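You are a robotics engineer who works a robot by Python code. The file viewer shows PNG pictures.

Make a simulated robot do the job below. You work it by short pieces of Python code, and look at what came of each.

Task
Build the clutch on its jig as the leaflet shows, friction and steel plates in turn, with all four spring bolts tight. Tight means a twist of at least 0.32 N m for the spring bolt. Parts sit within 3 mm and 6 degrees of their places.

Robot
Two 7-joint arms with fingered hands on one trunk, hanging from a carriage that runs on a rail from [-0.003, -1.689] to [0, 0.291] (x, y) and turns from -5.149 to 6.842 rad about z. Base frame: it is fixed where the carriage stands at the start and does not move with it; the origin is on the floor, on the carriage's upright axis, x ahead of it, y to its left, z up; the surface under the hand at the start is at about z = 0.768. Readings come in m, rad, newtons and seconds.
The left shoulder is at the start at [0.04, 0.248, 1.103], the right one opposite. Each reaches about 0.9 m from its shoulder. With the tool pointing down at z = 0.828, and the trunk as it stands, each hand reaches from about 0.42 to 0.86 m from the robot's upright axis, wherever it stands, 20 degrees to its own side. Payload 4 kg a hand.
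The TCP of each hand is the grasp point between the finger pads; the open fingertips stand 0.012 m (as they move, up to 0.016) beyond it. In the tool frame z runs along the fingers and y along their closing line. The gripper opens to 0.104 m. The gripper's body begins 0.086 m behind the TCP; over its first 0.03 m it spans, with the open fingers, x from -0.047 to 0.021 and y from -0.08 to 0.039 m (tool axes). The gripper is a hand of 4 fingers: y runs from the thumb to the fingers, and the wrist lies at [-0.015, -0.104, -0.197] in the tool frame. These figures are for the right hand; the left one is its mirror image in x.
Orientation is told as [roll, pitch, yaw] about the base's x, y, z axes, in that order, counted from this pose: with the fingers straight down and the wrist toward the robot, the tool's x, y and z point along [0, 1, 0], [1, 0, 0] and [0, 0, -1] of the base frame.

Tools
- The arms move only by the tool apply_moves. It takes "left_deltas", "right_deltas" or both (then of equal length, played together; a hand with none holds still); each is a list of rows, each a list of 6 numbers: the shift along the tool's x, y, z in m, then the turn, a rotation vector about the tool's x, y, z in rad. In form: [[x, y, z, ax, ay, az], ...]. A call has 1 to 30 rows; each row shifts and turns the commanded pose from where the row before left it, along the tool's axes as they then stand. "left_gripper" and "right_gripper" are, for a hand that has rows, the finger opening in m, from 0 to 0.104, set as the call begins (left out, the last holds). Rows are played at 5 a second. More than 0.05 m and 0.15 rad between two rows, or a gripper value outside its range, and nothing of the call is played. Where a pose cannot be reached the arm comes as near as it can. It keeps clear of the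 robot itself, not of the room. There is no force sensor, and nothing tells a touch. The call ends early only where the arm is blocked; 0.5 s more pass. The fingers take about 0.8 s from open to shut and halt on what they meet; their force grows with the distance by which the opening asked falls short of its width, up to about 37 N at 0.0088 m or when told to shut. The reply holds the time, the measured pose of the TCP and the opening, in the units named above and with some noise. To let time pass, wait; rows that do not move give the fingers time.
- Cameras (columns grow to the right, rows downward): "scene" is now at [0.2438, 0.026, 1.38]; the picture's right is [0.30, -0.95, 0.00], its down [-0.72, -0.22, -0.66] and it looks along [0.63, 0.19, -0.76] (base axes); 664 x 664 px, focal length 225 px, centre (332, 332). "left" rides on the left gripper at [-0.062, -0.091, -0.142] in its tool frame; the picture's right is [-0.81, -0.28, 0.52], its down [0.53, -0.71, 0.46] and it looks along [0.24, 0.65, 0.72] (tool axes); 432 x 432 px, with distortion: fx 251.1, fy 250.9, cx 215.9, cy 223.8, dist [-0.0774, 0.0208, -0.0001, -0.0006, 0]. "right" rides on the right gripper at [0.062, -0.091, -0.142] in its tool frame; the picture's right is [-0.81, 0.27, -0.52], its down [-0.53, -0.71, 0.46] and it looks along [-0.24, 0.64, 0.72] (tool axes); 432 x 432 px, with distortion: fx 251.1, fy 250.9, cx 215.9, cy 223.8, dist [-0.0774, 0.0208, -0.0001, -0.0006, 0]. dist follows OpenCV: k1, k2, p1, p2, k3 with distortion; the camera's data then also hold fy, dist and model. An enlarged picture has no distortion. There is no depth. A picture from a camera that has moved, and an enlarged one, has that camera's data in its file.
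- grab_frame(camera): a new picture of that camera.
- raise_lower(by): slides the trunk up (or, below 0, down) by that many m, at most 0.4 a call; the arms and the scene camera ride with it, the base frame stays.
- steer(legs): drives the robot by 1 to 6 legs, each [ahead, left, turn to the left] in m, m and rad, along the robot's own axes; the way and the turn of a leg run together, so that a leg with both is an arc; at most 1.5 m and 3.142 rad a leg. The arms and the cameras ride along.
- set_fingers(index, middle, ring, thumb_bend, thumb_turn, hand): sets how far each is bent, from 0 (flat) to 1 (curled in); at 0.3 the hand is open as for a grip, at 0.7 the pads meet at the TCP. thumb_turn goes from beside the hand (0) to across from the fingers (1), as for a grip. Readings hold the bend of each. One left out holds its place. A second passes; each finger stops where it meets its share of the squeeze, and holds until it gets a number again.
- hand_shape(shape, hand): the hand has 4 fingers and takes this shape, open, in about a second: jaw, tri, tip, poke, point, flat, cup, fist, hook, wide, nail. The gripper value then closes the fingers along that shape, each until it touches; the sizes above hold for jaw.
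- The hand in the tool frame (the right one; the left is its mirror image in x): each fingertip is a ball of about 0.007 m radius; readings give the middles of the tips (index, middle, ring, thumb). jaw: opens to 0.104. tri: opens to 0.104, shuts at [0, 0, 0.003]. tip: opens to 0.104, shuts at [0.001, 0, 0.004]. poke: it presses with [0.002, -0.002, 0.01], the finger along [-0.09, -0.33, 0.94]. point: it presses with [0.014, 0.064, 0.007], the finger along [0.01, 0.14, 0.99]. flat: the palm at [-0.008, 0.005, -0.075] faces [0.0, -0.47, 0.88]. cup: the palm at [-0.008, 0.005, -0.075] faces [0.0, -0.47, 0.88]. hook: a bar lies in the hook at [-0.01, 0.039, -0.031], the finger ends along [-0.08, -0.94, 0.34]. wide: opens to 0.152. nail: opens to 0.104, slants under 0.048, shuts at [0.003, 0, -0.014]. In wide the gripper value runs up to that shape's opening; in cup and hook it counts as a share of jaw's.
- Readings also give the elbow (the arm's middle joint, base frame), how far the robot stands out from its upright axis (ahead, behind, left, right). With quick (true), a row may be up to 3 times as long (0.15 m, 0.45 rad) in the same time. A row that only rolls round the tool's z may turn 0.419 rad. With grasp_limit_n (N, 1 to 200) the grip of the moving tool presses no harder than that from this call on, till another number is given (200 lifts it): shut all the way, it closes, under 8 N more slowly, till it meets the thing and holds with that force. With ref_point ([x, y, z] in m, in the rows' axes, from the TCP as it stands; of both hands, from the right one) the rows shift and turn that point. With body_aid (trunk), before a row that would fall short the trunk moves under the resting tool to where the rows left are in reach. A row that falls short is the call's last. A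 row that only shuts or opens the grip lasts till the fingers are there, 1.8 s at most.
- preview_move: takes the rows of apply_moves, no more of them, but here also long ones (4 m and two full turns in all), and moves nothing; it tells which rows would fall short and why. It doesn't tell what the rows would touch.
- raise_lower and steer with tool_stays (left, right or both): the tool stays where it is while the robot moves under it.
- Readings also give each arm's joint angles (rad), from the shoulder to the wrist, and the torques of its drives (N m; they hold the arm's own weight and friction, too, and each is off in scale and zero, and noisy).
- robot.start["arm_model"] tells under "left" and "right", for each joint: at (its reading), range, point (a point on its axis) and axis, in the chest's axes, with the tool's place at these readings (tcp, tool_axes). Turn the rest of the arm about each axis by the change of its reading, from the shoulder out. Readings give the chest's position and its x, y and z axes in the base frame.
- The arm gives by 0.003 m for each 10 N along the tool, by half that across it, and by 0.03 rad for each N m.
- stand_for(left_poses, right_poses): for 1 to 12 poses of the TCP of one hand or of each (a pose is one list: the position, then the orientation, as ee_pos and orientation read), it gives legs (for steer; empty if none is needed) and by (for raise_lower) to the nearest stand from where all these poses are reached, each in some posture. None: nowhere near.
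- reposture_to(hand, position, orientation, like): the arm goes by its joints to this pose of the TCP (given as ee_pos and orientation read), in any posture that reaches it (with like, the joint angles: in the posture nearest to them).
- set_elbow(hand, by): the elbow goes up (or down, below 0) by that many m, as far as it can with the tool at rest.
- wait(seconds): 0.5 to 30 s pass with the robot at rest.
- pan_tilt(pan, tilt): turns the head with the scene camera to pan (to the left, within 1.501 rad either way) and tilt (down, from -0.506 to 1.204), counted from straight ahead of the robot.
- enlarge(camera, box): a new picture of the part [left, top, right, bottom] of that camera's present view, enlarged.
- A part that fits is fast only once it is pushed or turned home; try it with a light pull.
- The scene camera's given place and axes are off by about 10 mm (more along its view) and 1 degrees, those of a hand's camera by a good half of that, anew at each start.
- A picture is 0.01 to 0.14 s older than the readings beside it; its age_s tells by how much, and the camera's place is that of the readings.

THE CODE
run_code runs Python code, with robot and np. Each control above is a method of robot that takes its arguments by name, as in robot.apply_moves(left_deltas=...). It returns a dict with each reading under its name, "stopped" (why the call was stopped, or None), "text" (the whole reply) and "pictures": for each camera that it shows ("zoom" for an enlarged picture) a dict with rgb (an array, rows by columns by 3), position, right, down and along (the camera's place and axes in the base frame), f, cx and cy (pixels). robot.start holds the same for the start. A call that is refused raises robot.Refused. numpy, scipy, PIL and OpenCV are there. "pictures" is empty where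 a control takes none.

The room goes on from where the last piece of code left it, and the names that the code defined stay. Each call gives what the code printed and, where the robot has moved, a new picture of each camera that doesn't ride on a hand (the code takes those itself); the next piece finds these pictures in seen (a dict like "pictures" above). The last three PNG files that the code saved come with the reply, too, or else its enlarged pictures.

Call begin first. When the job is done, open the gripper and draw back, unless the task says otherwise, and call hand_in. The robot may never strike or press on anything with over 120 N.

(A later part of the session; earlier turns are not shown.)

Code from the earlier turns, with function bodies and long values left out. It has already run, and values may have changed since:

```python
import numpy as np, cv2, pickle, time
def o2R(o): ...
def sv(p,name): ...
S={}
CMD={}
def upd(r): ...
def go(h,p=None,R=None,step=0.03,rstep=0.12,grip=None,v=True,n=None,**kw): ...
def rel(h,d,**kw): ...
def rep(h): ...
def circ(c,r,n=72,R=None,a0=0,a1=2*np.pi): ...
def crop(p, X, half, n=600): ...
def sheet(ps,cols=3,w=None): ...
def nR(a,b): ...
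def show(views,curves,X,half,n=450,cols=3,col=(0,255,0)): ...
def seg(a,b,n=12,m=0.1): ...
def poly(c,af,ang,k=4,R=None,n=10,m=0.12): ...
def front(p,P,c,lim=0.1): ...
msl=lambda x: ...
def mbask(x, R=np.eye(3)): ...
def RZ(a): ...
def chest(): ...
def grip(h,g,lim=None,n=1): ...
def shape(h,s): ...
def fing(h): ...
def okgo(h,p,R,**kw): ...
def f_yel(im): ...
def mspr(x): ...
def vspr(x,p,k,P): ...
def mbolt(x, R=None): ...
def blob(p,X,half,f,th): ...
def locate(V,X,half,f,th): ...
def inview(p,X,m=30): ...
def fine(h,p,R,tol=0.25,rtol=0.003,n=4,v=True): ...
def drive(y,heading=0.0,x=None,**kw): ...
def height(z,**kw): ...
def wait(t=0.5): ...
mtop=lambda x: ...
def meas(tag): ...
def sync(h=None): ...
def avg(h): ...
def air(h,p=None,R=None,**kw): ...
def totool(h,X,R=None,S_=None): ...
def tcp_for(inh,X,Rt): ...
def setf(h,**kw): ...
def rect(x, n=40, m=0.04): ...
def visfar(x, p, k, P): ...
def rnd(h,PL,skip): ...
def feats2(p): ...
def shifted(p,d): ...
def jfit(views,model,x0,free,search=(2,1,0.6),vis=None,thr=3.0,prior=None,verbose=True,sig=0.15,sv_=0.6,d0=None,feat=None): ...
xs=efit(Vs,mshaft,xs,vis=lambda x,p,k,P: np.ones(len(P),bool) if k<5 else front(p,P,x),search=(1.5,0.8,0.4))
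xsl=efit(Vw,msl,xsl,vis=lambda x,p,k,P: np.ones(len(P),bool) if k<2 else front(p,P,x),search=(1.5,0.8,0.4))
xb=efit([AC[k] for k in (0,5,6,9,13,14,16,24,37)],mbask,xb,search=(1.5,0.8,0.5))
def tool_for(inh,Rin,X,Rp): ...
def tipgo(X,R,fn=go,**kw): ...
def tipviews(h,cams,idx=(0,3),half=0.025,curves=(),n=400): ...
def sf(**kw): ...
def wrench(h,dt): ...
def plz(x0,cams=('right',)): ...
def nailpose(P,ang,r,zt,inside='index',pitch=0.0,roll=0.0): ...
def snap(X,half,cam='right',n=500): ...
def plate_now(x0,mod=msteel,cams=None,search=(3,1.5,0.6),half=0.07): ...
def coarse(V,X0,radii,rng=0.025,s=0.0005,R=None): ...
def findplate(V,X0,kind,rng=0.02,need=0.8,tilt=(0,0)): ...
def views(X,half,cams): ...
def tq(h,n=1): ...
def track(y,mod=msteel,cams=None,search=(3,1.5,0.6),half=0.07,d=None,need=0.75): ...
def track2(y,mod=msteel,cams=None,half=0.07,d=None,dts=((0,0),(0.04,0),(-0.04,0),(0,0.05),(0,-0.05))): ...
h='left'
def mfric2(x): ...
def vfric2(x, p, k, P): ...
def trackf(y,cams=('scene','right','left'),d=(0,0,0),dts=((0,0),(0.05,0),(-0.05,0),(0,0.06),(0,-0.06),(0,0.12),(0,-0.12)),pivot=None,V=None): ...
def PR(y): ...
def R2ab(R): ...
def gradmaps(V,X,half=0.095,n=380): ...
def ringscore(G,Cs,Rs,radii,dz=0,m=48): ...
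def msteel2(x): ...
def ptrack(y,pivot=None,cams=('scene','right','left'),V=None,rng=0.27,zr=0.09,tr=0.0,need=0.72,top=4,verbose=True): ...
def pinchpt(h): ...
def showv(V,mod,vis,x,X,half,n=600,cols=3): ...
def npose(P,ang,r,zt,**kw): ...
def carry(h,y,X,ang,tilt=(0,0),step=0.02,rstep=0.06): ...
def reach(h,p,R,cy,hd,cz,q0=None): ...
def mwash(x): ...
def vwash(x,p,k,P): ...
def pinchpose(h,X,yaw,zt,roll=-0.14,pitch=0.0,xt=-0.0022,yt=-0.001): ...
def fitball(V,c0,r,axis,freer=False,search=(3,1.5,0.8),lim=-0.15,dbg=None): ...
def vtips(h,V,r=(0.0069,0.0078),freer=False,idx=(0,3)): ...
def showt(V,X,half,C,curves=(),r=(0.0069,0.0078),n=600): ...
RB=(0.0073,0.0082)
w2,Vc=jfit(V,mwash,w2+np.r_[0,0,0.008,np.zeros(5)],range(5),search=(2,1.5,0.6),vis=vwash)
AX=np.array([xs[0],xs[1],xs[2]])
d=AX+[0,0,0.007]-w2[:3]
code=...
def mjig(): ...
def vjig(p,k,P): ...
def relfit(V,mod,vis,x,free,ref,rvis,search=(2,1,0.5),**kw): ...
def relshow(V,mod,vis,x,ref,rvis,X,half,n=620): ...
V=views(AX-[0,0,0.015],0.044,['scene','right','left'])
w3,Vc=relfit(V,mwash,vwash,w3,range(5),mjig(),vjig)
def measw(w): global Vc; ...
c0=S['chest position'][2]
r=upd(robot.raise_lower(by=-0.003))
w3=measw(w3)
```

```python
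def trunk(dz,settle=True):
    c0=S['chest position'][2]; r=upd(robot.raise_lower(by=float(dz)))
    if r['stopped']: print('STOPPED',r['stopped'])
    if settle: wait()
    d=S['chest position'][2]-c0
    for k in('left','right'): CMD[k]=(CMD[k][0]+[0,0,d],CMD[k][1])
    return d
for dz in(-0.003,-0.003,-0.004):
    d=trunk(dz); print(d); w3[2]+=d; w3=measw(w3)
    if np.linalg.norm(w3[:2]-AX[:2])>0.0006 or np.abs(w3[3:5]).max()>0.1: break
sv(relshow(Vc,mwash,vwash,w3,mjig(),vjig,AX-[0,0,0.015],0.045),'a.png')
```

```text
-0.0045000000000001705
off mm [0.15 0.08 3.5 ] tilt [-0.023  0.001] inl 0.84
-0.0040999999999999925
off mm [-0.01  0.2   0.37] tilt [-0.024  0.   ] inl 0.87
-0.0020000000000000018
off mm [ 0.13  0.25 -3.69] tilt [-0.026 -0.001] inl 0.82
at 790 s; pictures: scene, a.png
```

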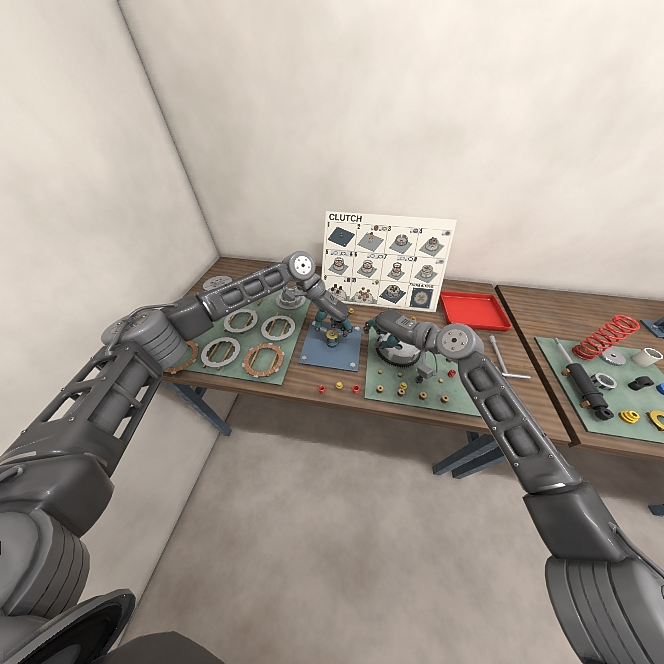

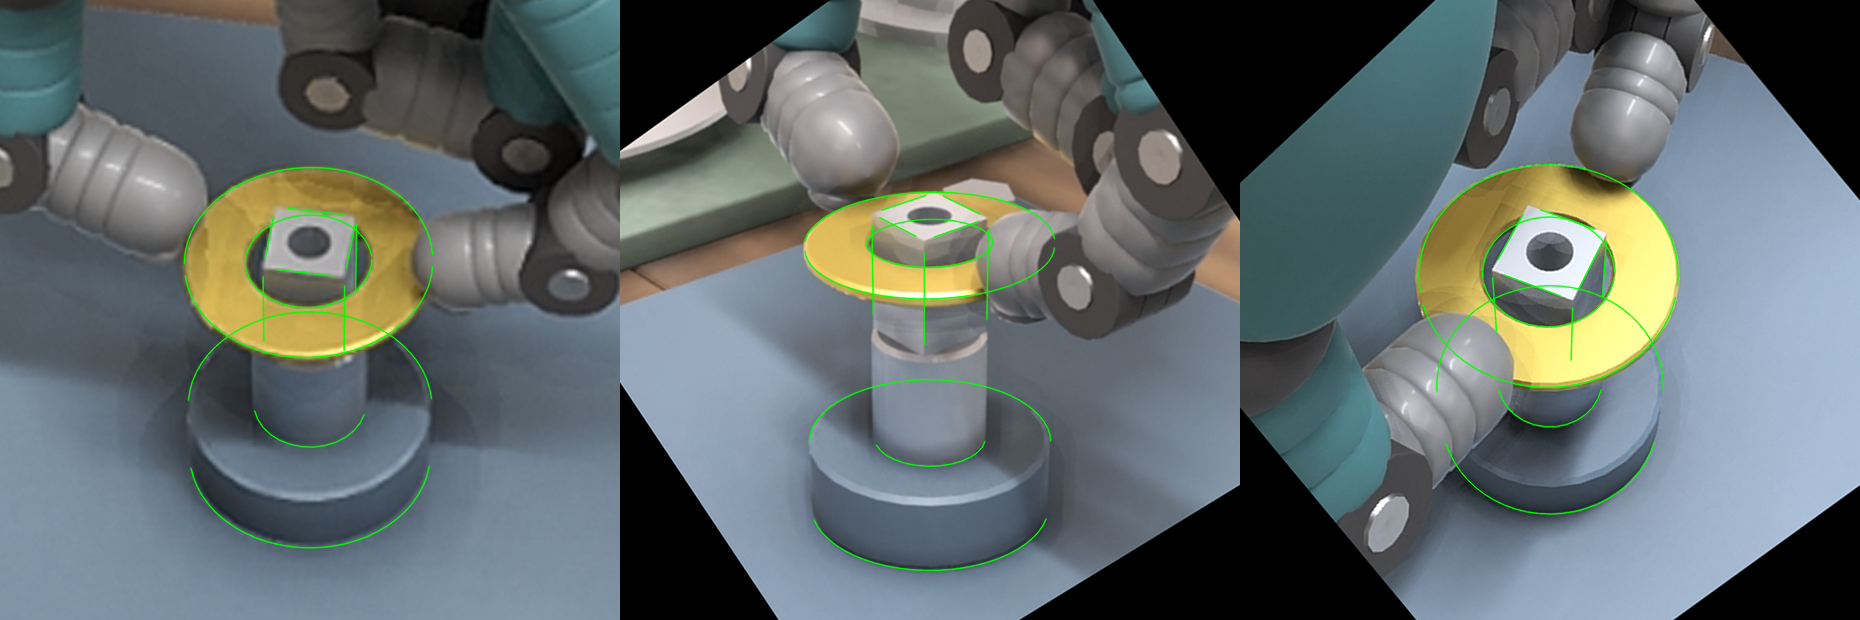

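```python
def trunk(dz,settle=True):
    r=upd(robot.raise_lower(by=float(dz)))
    if r['stopped']: print('STOPPED',r['stopped'])
    if settle: wait()
    for k in('left','right'): CMD[k]=(CMD[k][0]+[0,0,dz],CMD[k][1])
    return dz
trunk(-0.004)
grip(h,0.048,200); wait()
trunk(0.02); sync()
air(h,CMD[h][0]+[0,0.0,0.03]); wait()
V=views(AX-[0,0,0.02],0.044,['scene','right','left'])
w4=w3.copy(); w4[:5]=[AX[0],AX[1],0.7812,0,0]
w4,Vc=jfit(V,mwash,w4,range(5),search=(2,1,0.5),vis=vwash)
sv(showv(Vc,mwash,vwash,w4,AX-[0,0,0.02],0.04),'a.png')
```

```text
left p [0.666  0.0869 0.8506] o [-0.14  -0.003 -1.648] err mm [-0.1 -0.9  0.3] rad [-0.     0.     0.002] gap 0.048
jfit [ 0.6655  0.089   0.7814 -0.0026 -0.0004] n [109, 100, 101] med 0.081 inl 0.88 D [[0.1, -0.1, -0.0], [-0.9, 0.8, -0.0], [0.6, -0.5, 0.1]]
at 796 s; pictures: scene, a.png
```

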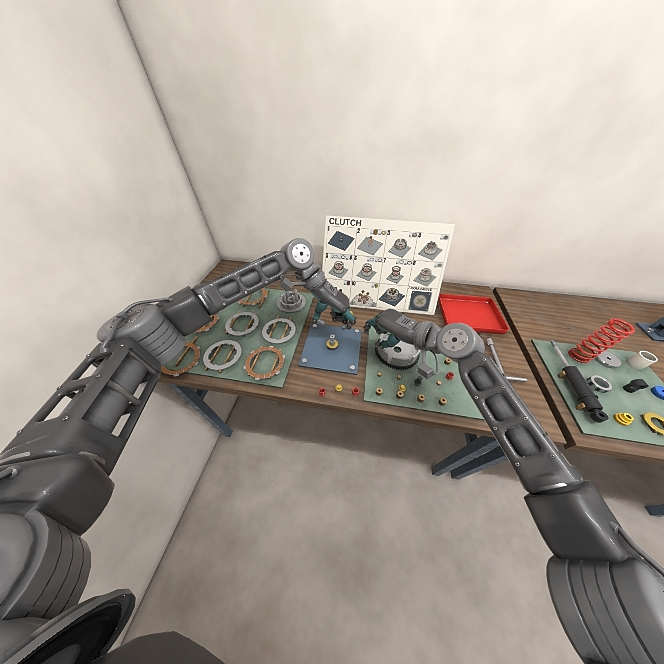

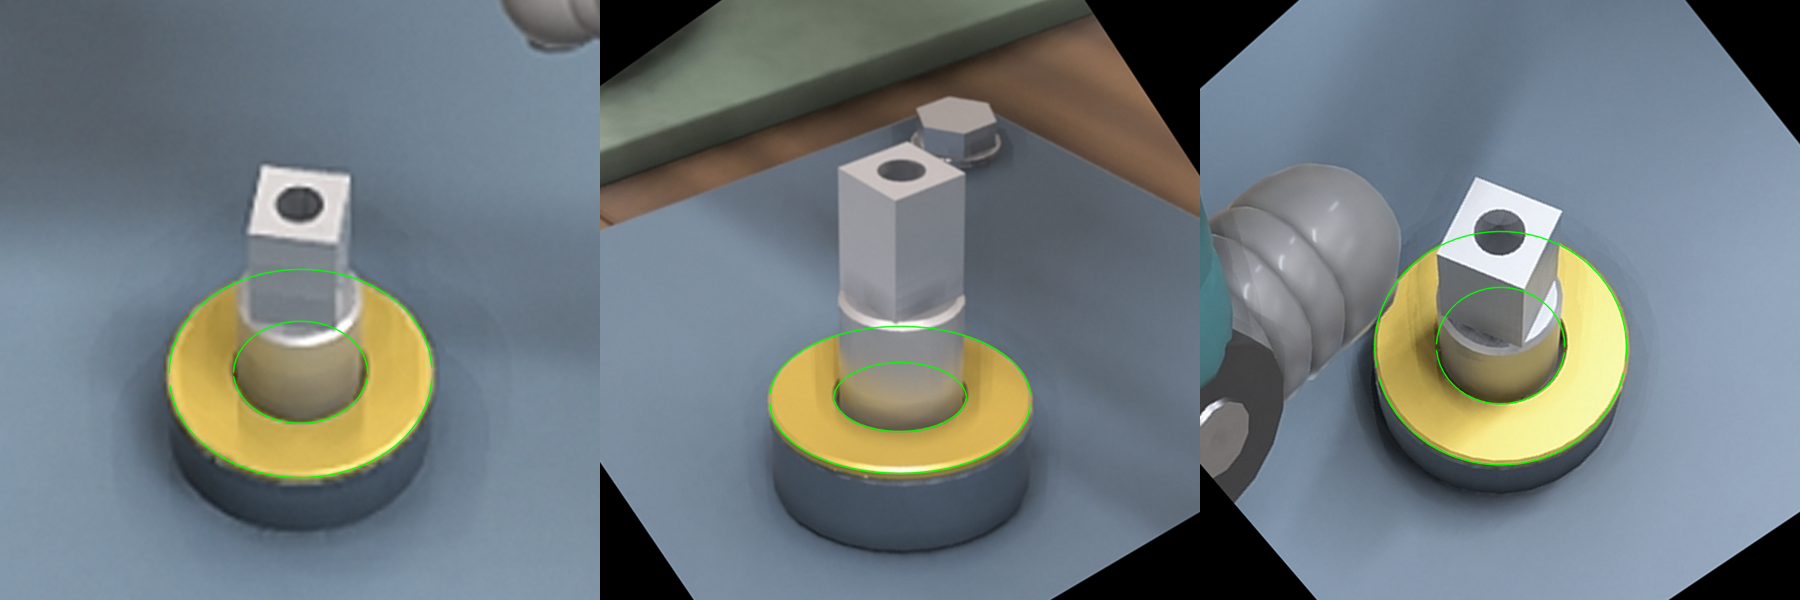

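```python
shape(h,'tip'); grip(h,0.036,200); wait(); fing(h)
RS=o2R([0,0,-0.85]); ps=np.array([xsl[0],xsl[1],0.7735])
air(h,[0.79,0.11,0.86],RS); air(h,ps+[0,0,0.05],RS); air(h,ps+[0,0,0.02],RS)
air('right',[0.69,-0.045,0.865],[0,-0.6,0.75]); wait()
print(len(msl(xsl)))
V=views(xsl[:3],0.044,['scene','right','left'])
sl,Vc=jfit(V,msl,xsl,range(3),search=(2,1,0.6))
C=vtips(h,Vc,RB); print(C.mean(0)-sl[:3])
sv(showt(Vc,sl[:3]+[0,0,0.01],0.06,C,msl(sl),RB,n=640),'a.png'); print(S['left_joint angles'])
```

```text
left tip gap 0.035 bend [0.56, 0.93, 0.95, 0.57, 1.0] tips mm [[0.2, 24.7, 4.3], [9.5, -3.4, -48.3], [24.6, -6.9, -55.2], [-0.1, -26.4, 3.7]]
left p [0.7907 0.1101 0.8603] o [ 0.001  0.    -0.852] err mm [0.7 0.1 0.3] rad [ 0.001 -0.001 -0.002] gap 0.035
left p [0.8227 0.0915 0.8231] o [-0.001  0.001 -0.852] err mm [-0.4  1.2 -0.4] rad [ 0.     0.001 -0.002] gap 0.035
left p [0.8229 0.0928 0.7939] o [ 0.001  0.001 -0.852] err mm [-0.2  2.5  0.4] rad [ 0.001 -0.    -0.002] gap 0.035
right p [ 0.6905 -0.0464  0.8642] o [-0.004 -0.605  0.756] err mm [ 0.5 -1.4 -0.8] rad [ 0.001 -0.006  0.004] gap 0.0272
3
jfit [0.8222 0.0904 0.7757] n [121, 114, 129] med 0.064 inl 0.91 D [[-0.2, -0.0, -0.2], [-0.0, 0.3, -0.1], [0.9, -0.2, 0.8]]
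tip 0 [0.8388 0.0724 0.7905] d tool mm [-1.3  1.1 -0.7] r 0.0073 inl 0.68
tip 3 [0.8047 0.1111 0.7914] d tool mm [-1.2  0.7 -0.9] r 0.0082 inl 0.76
[-0.0005  0.0013  0.0153]
[1.316, 0.733, -1.274, 0.913, 1.532, -0.93, -0.314]
at 804 s; pictures: scene, a.png
```

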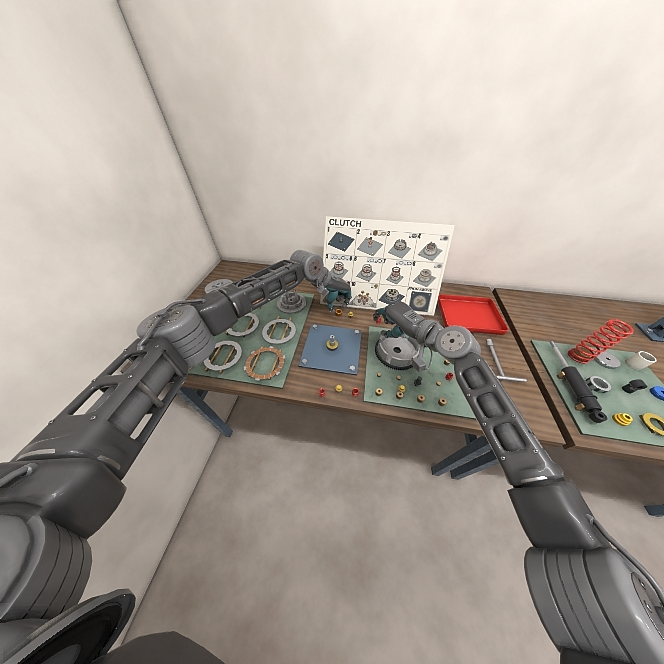

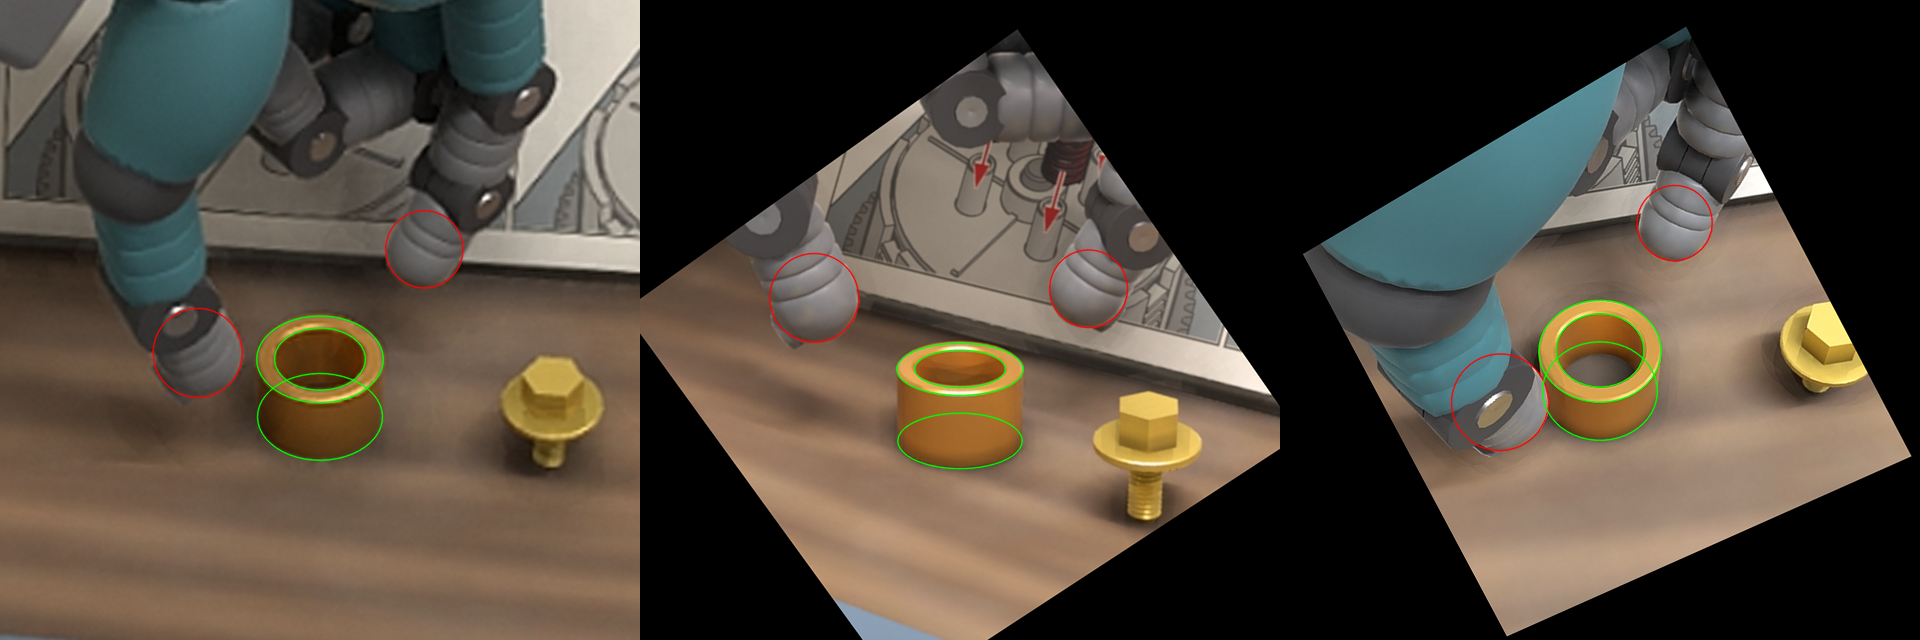

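```python
air('right',CMD['right'][0]+[0,0,0.02],v=False)
t0=tq(h,2); trunk(-0.0200); print(wrench(h,tq(h,2)-t0)[:3])
grip(h,0,6); wait(2.0); fing(h)
trunk(0.012); wait(1.0); fing(h)
sl2=sl.copy(); sl2[2]+=0.012; sl2[5]+=0.012
code='''
def mtube(x): # cx cy ztop a b ro ri h
    R=nR(x[3],x[4]); c=np.array(x[:3]); d=R[:,2]
    return [circ(c-d*0.0003,x[5],60,R),circ(c-d*(x[7]-0.0003),x[5],60,R),circ(c,x[6],48,R)]
def vtube(x,p,k,P):
    R=nR(x[3],x[4]); Q=(P-np.array(x[:3]))@R; v=(p['position']-P)@R; n=Q*[1,1,0]*(1 if k<2 else -1)
    fr=(n*v).sum(1)>0
    return fr if k%2 else ~fr
'''
open('lib20.py','w').write(code); exec(code)
u=np.array([*sl2[:3],0,0,0.012,0.0087,0.015])
V=views(u[:3],0.04,['scene','right','left'])
u,Vc=jfit(V,mtube,u,range(8),search=(3,2,1,0.5),vis=vtube)
sv(showv(Vc,mtube,vtube,u,u[:3],0.04),'a.png')
```

```text
[ 0.0822 -0.0991 -0.1779]
left tip gap 0.0178 bend [0.61, 1.0, 1.0, 0.64, 1.0] tips mm [[0.1, 17.4, 3.8], [8.2, -2.2, -57.5], [25.0, -4.4, -65.2], [0.0, -17.0, 3.9]]
left tip gap 0.0178 bend [0.62, 1.0, 1.0, 0.64, 1.0] tips mm [[0.1, 17.4, 3.8], [8.2, -1.4, -59.1], [24.8, -4.2, -64.9], [0.0, -17.0, 3.9]]
jfit [ 0.8228  0.0901  0.7877  0.0303 -0.0089  0.0119  0.0087  0.0157] n [83, 84, 76] med 0.043 inl 0.97 D [[-0.0, -0.2, -0.0], [-0.3, 0.6, -0.1], [0.5, 0.1, 0.2]]
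at 814 s; pictures: scene, a.png
```

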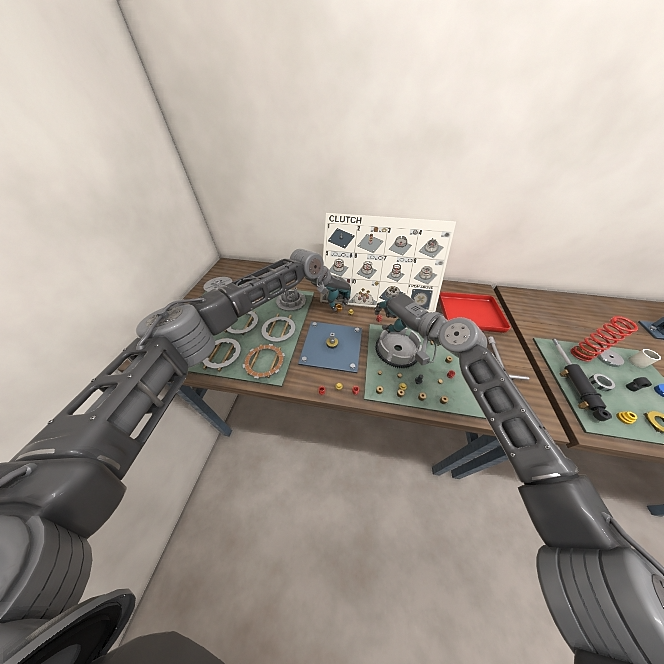

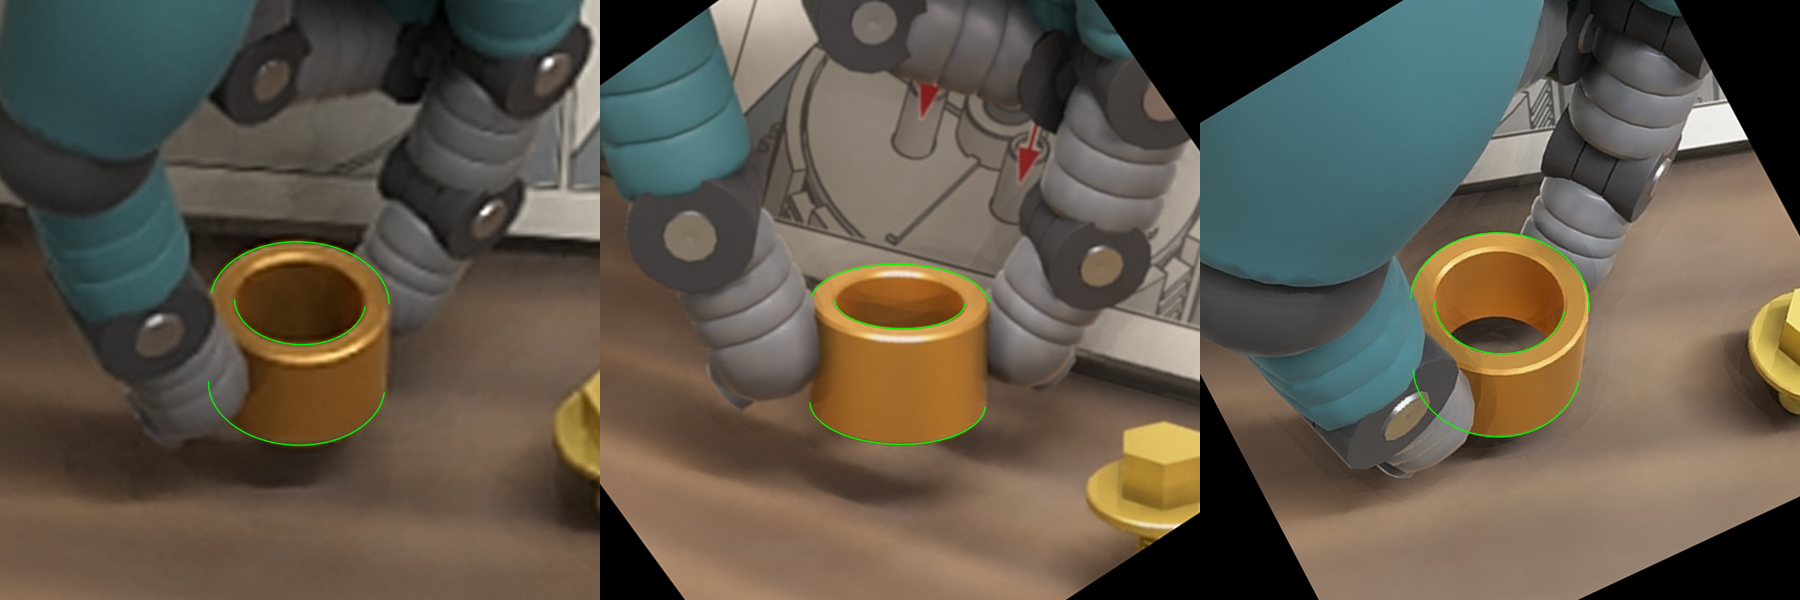

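```python
code='''
def relpose(h,X,R): 
    p,Rt=CMD[h]; return Rt.T@(np.array(X)-p),Rt.T@R
def moveobj(h,X,R,X2,R2,**kw):
    a,B=relpose(h,X,R); Rt=R2@B.T; return okgo(h,np.array(X2)-Rt@a,Rt,**kw)
def upright(R):
    a=R2ab(R); return nR(a[0],a[1]).T@R
def align(h,meas,x,target,tol=0.0003,n=14,key=lambda x:x[:2],jig=0.0016):
    """resample the arm's landing until the held part is centred on target; meas(x)->x"""
    B=[]
    for it in range(n+1):
        e=key(x)-np.array(target[:2]); B.append(key(x)-CMD[h][0][:2])
        if np.linalg.norm(e)<tol or it==n: break
        c=np.array(target[:2])-np.mean(B[-6:],0); dz=jig*(1 if it%2==0 else -1)
        go(h,[c[0],c[1],CMD[h][0][2]+dz],None,v=False); wait(); x=x.copy(); x[:2]-=e; x[2]+=dz; x=meas(x)
    print('aligned after',it,'e mm',(e*1000).round(2)); return x
'''
open('lib21.py','w').write(code); exec(code)
sync(h)
u[5:8]=[0.012,0.0087,0.0157]
rel(h,[-0.01,0.0,0.056],step=0.012); u[:3]+=[-0.01,0,0.056]
air('right',[0.64,-0.025,0.87],[0,-0.5,0.95],v=False)
T=AX+[0,0,0.0157+0.010]
moveobj(h,u[:3],nR(u[3],u[4]),T,RZ(-0.55),step=0.015); wait()
u[:5]=[*T,0,0]
def mjig2(): return mjig()[:8]+[circ([xs[0],xs[1],0.7811],0.0178,60),circ([xs[0],xs[1],0.768],xs[9],60)]
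def ubot(u): return (u[:3]-nR(u[3],u[4])[:,2]*u[7])[:2]
def measu(u):
    global Vc
    V=views(AX-[0,0,0.008],0.044,['scene','right','left'])
    u,Vc=relfit(V,mtube,vtube,u,range(5),mjig2(),vjig,verbose=False); print('bottom off mm',((ubot(u)-AX[:2])*1000).round(2),'z %.1f'%((u[2]-u[7]-AX[2])*1000),'tilt',u[3:5].round(3),'inl %.2f'%jfit.inl); return u
u=measu(u)
sv(relshow(Vc,mtube,vtube,u,mjig2(),vjig,AX-[0,0,0.008],0.047),'a.png')
```

```text
left p [0.8123 0.0934 0.8425] o [ 0.001  0.    -0.852] err mm [0.1 2.3 0.2] rad [-0.001 -0.001 -0.   ] gap 0.0183
left p [0.6654 0.0908 0.8406] o [-0.028 -0.013 -1.402] err mm [-0.1  0.6  0.3] rad [ 0.002  0.003 -0.   ] gap 0.0188
bottom off mm [0.05 0.77] z 10.8 tilt [0.02  0.013] inl 0.88
at 819 s; pictures: scene, a.png
```

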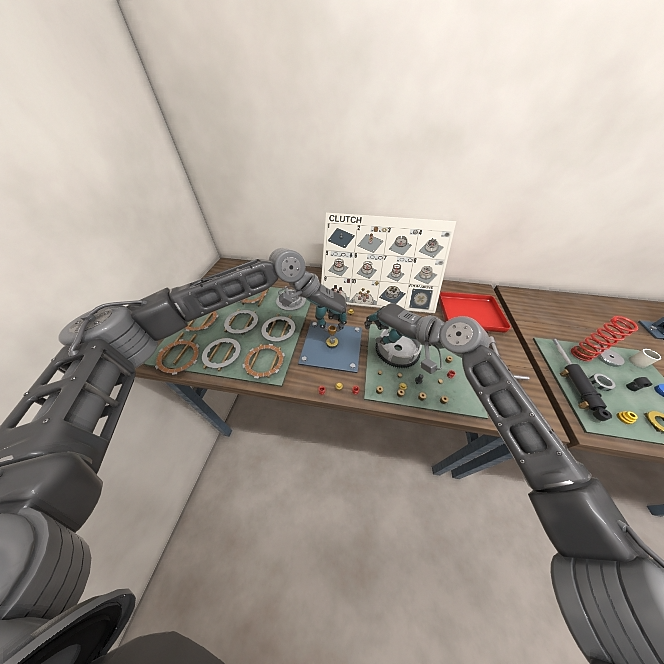

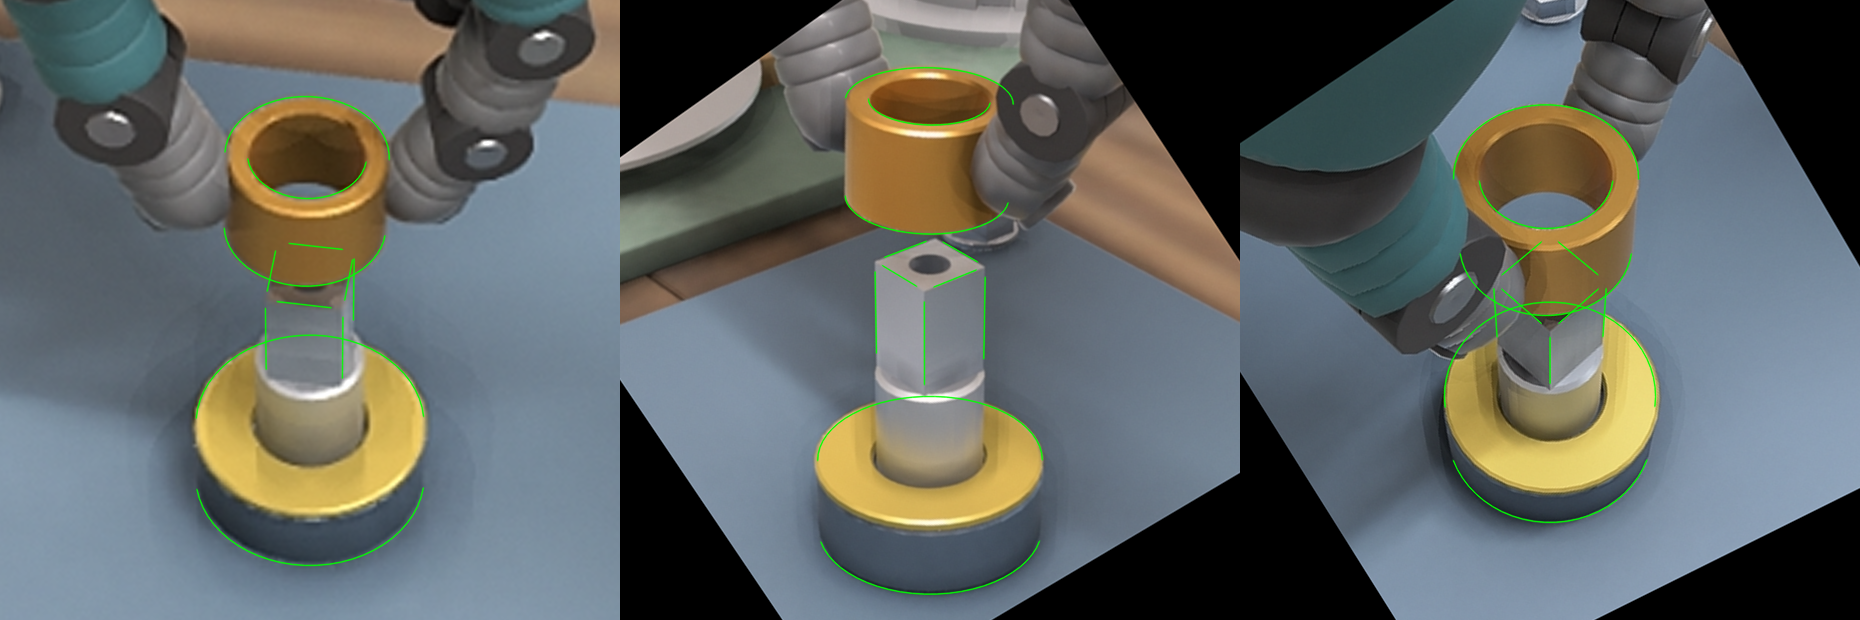

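```python
T=AX+[0,0,0.0157+0.005]
moveobj(h,u[:3],nR(u[3],u[4]),T,np.eye(3)); wait(); u[:5]=[*T,0,0]; u=measu(u)
u=align(h,measu,u,AX,tol=0.00025,key=ubot)
t0=tq(h,2)
for dz in(-0.004,-0.003,-0.003,-0.005):
    trunk(dz); u[2]+=dz; u=measu(u); F=wrench(h,tq(h,1)-t0)[:3]; print(F)
    if F[2]>2 or np.abs(u[3:5]).max()>0.08: break
sv(relshow(Vc,mtube,vtube,u,mjig2(),vjig,AX-[0,0,0.008],0.047),'a.png'); fing(h)
```

```text
left p [0.6663 0.09   0.8336] o [-0.014 -0.038 -1.399] err mm [ 1.1  0.3 -0.9] rad [-0.    -0.002  0.003] gap 0.0188
bottom off mm [0.25 0.02] z 4.2 tilt [-0.003 -0.005] inl 0.88
bottom off mm [-0.63 -0.15] z 6.3 tilt [-0.004 -0.006] inl 0.87
bottom off mm [ 0.34 -0.01] z 4.6 tilt [-0.003 -0.004] inl 0.90
bottom off mm [-0.23  0.46] z 6.6 tilt [-0.022  0.002] inl 0.88
bottom off mm [-0.15  0.05] z 4.9 tilt [-0.023  0.001] inl 0.88
aligned after 4 e mm [-0.15  0.05]
bottom off mm [-0.55 -0.21] z -0.2 tilt [-0.023  0.007] inl 0.89
[ 0.1124 -0.1862 -0.3018]
bottom off mm [-0.14 -0.23] z -3.2 tilt [-0.023 -0.011] inl 0.88
[-0.3055 -0.24    0.1599]
bottom off mm [-0.02 -0.14] z -5.8 tilt [-0.021 -0.   ] inl 0.88
[-0.4219  0.1158  0.1105]
bottom off mm [-0.3  -0.14] z -10.6 tilt [-0.013 -0.008] inl 0.85
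[0.2582 0.0634 0.18  ]
left tip gap 0.0182 bend [0.62, 1.0, 1.0, 0.64, 1.0] tips mm [[-1.4, 15.9, 3.7], [8.2, -3.1, -59.2], [25.5, -4.2, -65.7], [-0.5, -16.8, 2.5]]
at 832 s; pictures: scene, a.png
```

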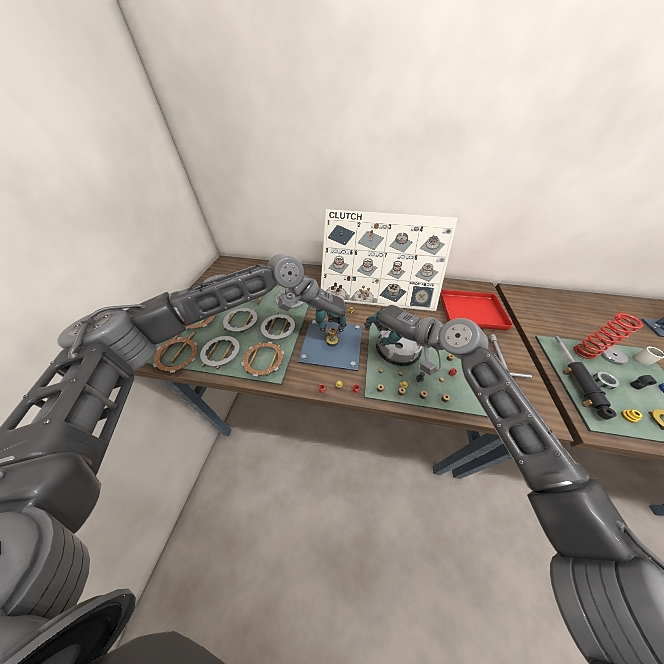

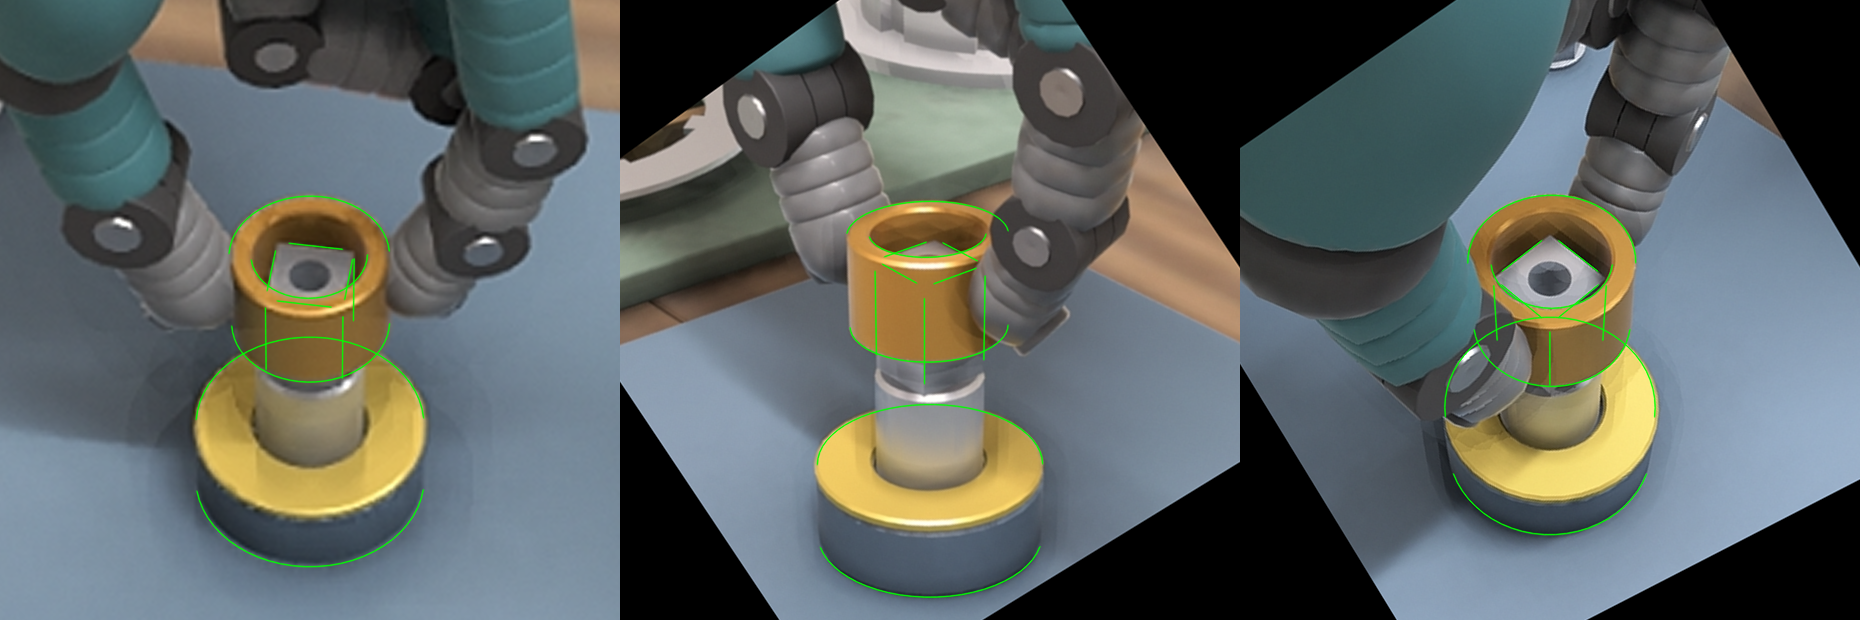

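```python
air('right',CMD['right'][0]+[0,0,0.02],v=False)
for dz in(-0.007,-0.005,-0.006):
    trunk(dz); u[2]+=dz; F=wrench(h,tq(h,1)-t0)[:3]; print(F)
    if F[2]>2: break
grip(h,0.04,200); wait(); trunk(0.035); sync()
air(h,[0.66,0.2,0.88],[0,0,-1.2]); wait()
V=views(AX-[0,0,0.02],0.044,['scene','right'])
u[:5]=[AX[0],AX[1],0.7971,0,0]
u,Vc=relfit(V,mtube,vtube,u,range(5),mjig2(),vjig)
sv(relshow(Vc,mtube,vtube,u,mjig2(),vjig,AX-[0,0,0.02],0.04),'a.png')
```

```text
[0.1535 0.1282 0.1627]
[ 0.3428  0.0125 -0.0159]
[0.6347 0.2148 0.3502]
left p [0.6607 0.1995 0.882 ] o [-0.006 -0.002 -1.202] err mm [ 0.7 -0.5  2. ] rad [-0.004  0.005 -0.002] gap 0.0396
jfit [ 0.6654  0.0891  0.7973 -0.0051 -0.015 ] n [193, 182] med 0.069 inl 0.88 D [[-0.2, 0.0, -0.1], [-0.0, -0.2, 0.2]]
at 844 s; pictures: scene, a.png
```

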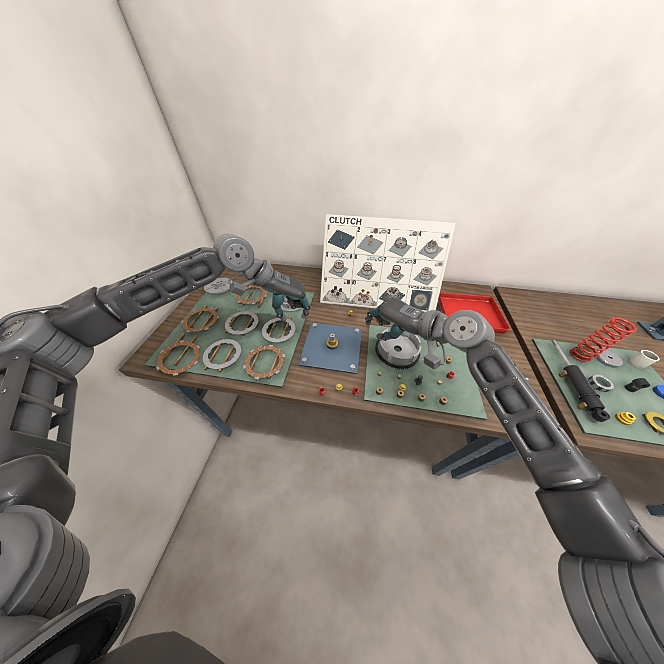

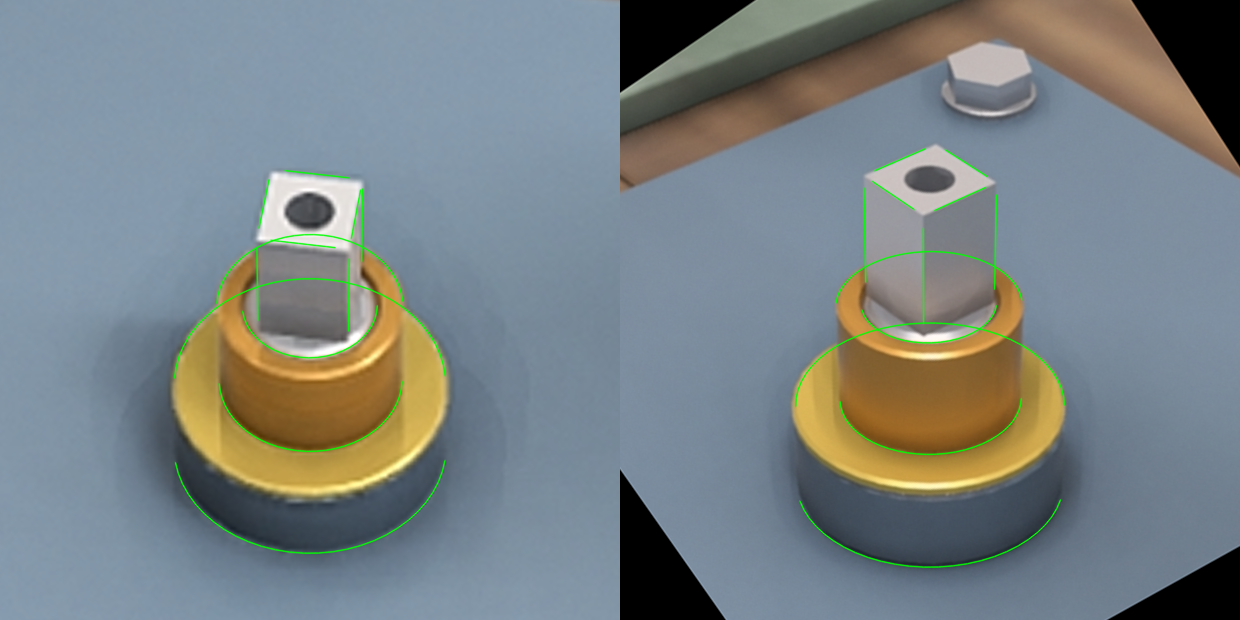

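```python
drive(chest()[0][1],0.0,tool_stays='both'); upd(robot.pan_tilt(pan=0.0,tilt=0.85))
h='right'
RBk=o2R([0,0,np.radians(60)])
air(h,[xb[0],xb[1],0.89],RBk)
shape(h,'wide')
for g in(0.152,0.135,0.12,0.11):
    grip(h,g,200); wait(); fing(h)
grip(h,0.12,200)
air('left',[0.63,0.04,0.87],[0,-0.6,-1.1]); wait()
V=views([xb[0],xb[1],0.87],0.12,['scene','left','right'])
sv(sheet([crop(v,[xb[0],xb[1],0.87],0.12,640) for v in V]),'a.png'); print(S['chest position'])
```

```text
chest [-0.0002, 0.0805, 1.0604] hd -0.006 elbows [0.3349, 0.4685, 1.0208] [0.2569, -0.3943, 0.9784]
right p [ 0.6782 -0.1123  0.8912] o [ 0.001 -0.007  1.049] err mm [0.7 1.3 1.2] rad [ 0.007 -0.003  0.002] gap 0.0272
right wide gap 0.1516 bend [0.14, 0.16, 0.13, 0.0, 1.0] tips mm [[5.8, 81.9, -13.9], [-11.2, 82.4, -12.5], [-27.7, 83.3, -16.7], [0.4, -83.4, -15.3]]
right wide gap 0.1348 bend [0.21, 0.22, 0.19, 0.0, 1.0] tips mm [[5.7, 74.4, -7.3], [-11.0, 74.4, -6.3], [-28.5, 75.2, -9.9], [0.1, -76.6, -6.8]]
right wide gap 0.1204 bend [0.26, 0.26, 0.25, 0.03, 0.98] tips mm [[5.8, 66.9, -2.1], [-11.3, 66.7, -0.4], [-28.5, 68.6, -4.4], [-0.1, -67.6, -3.2]]
right wide gap 0.1115 bend [0.29, 0.29, 0.28, 0.38, 0.97] tips mm [[6.8, 62.7, 0.5], [-10.6, 62.1, 1.5], [-28.2, 62.8, -2.3], [0.1, -62.3, 0.1]]
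left p [0.6305 0.0384 0.8693] o [-0.004 -0.6   -1.096] err mm [ 0.5 -1.6 -0.7] rad [-0.002  0.003  0.002] gap 0.0396
[-0.0001, 0.0806, 1.0601]
at 862 s; pictures: scene, a.png
```

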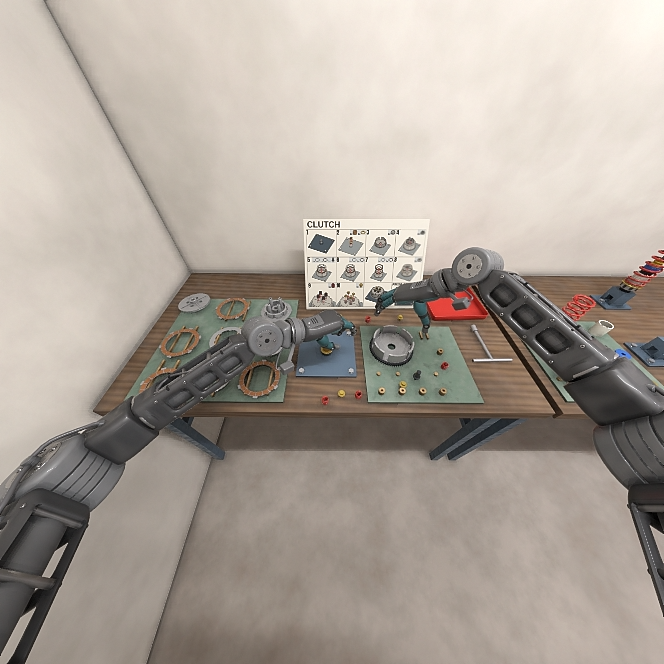

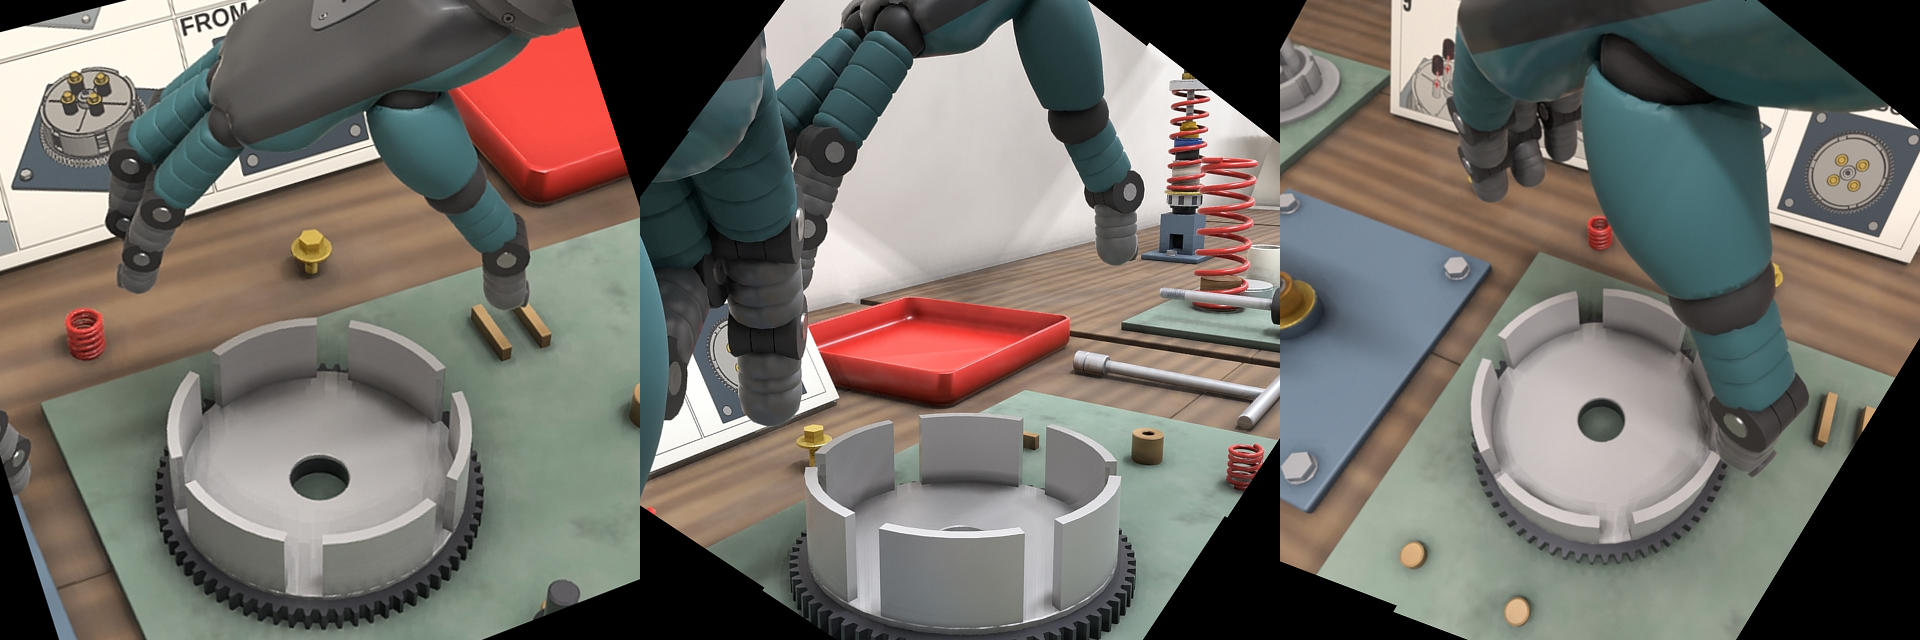

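```python
pb=np.array([xb[0],xb[1],0.801])+RBk[:,0]*0.005
air('left',[0.60,0.06,0.87],[0,-0.6,-1.0],v=False)
air(h,pb+[0,0,0.03],RBk,grip=0.142); wait()
t0=tq(h,2)
okgo(h,pb,RBk,step=0.01); print(wrench(h,tq(h,1)-t0)[:3]); t0=tq(h,2)
grip(h,0,20); wait(1.5); fing(h); print(wrench(h,tq(h,1)-t0)[:3])
V=views([xb[0],xb[1],0.80],0.09,['scene','left','right'])
b1,Vc=jfit(V,mbask,xb,[0,1,7],search=(2,1,0.6))
sv(show(Vc,mbask(b1),[xb[0],xb[1],0.80],0.095,640),'a.png'); print([c.shape for c in mbask(xb)])
```

```text
right p [ 0.6714 -0.112   0.8292] o [-0.002 -0.003  1.05 ] err mm [-1.8 -0.9 -1.8] rad [ 0.002 -0.003  0.003] gap 0.1409
right p [ 0.6736 -0.1101  0.8011] o [0.002 0.007 1.048] err mm [0.4 1.  0.1] rad [-0.005  0.005  0.001] gap 0.1409
[ 0.1707 -0.2922 -0.2179]
right wide gap 0.1143 bend [0.27, 0.27, 0.29, 0.38, 0.97] tips mm [[6.4, 65.9, -0.7], [-10.6, 64.9, 1.0], [-28.6, 61.6, -0.9], [-0.1, -65.2, -1.3]]
[-1.4708 -0.5465  3.0625]
jfit [ 0.6772 -0.1138  0.5227] n [198, 210, 210] med 0.069 inl 0.92 D [[-0.2, -0.3, -0.0], [0.6, 1.2, 0.8], [0.0, -0.0, -0.4]]
[(49, 3), (15, 3), (15, 3), (4, 3), (4, 3), (15, 3), (15, 3), (4, 3), (4, 3), (15, 3), (15, 3), (4, 3), (4, 3), (15, 3), (15, 3), (4, 3), (4, 3), (15, 3), (15, 3), (4, 3), (4, 3), (15, 3), (15, 3), (4, 3), (4, 3)]
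at 871 s; pictures: scene, a.png
```

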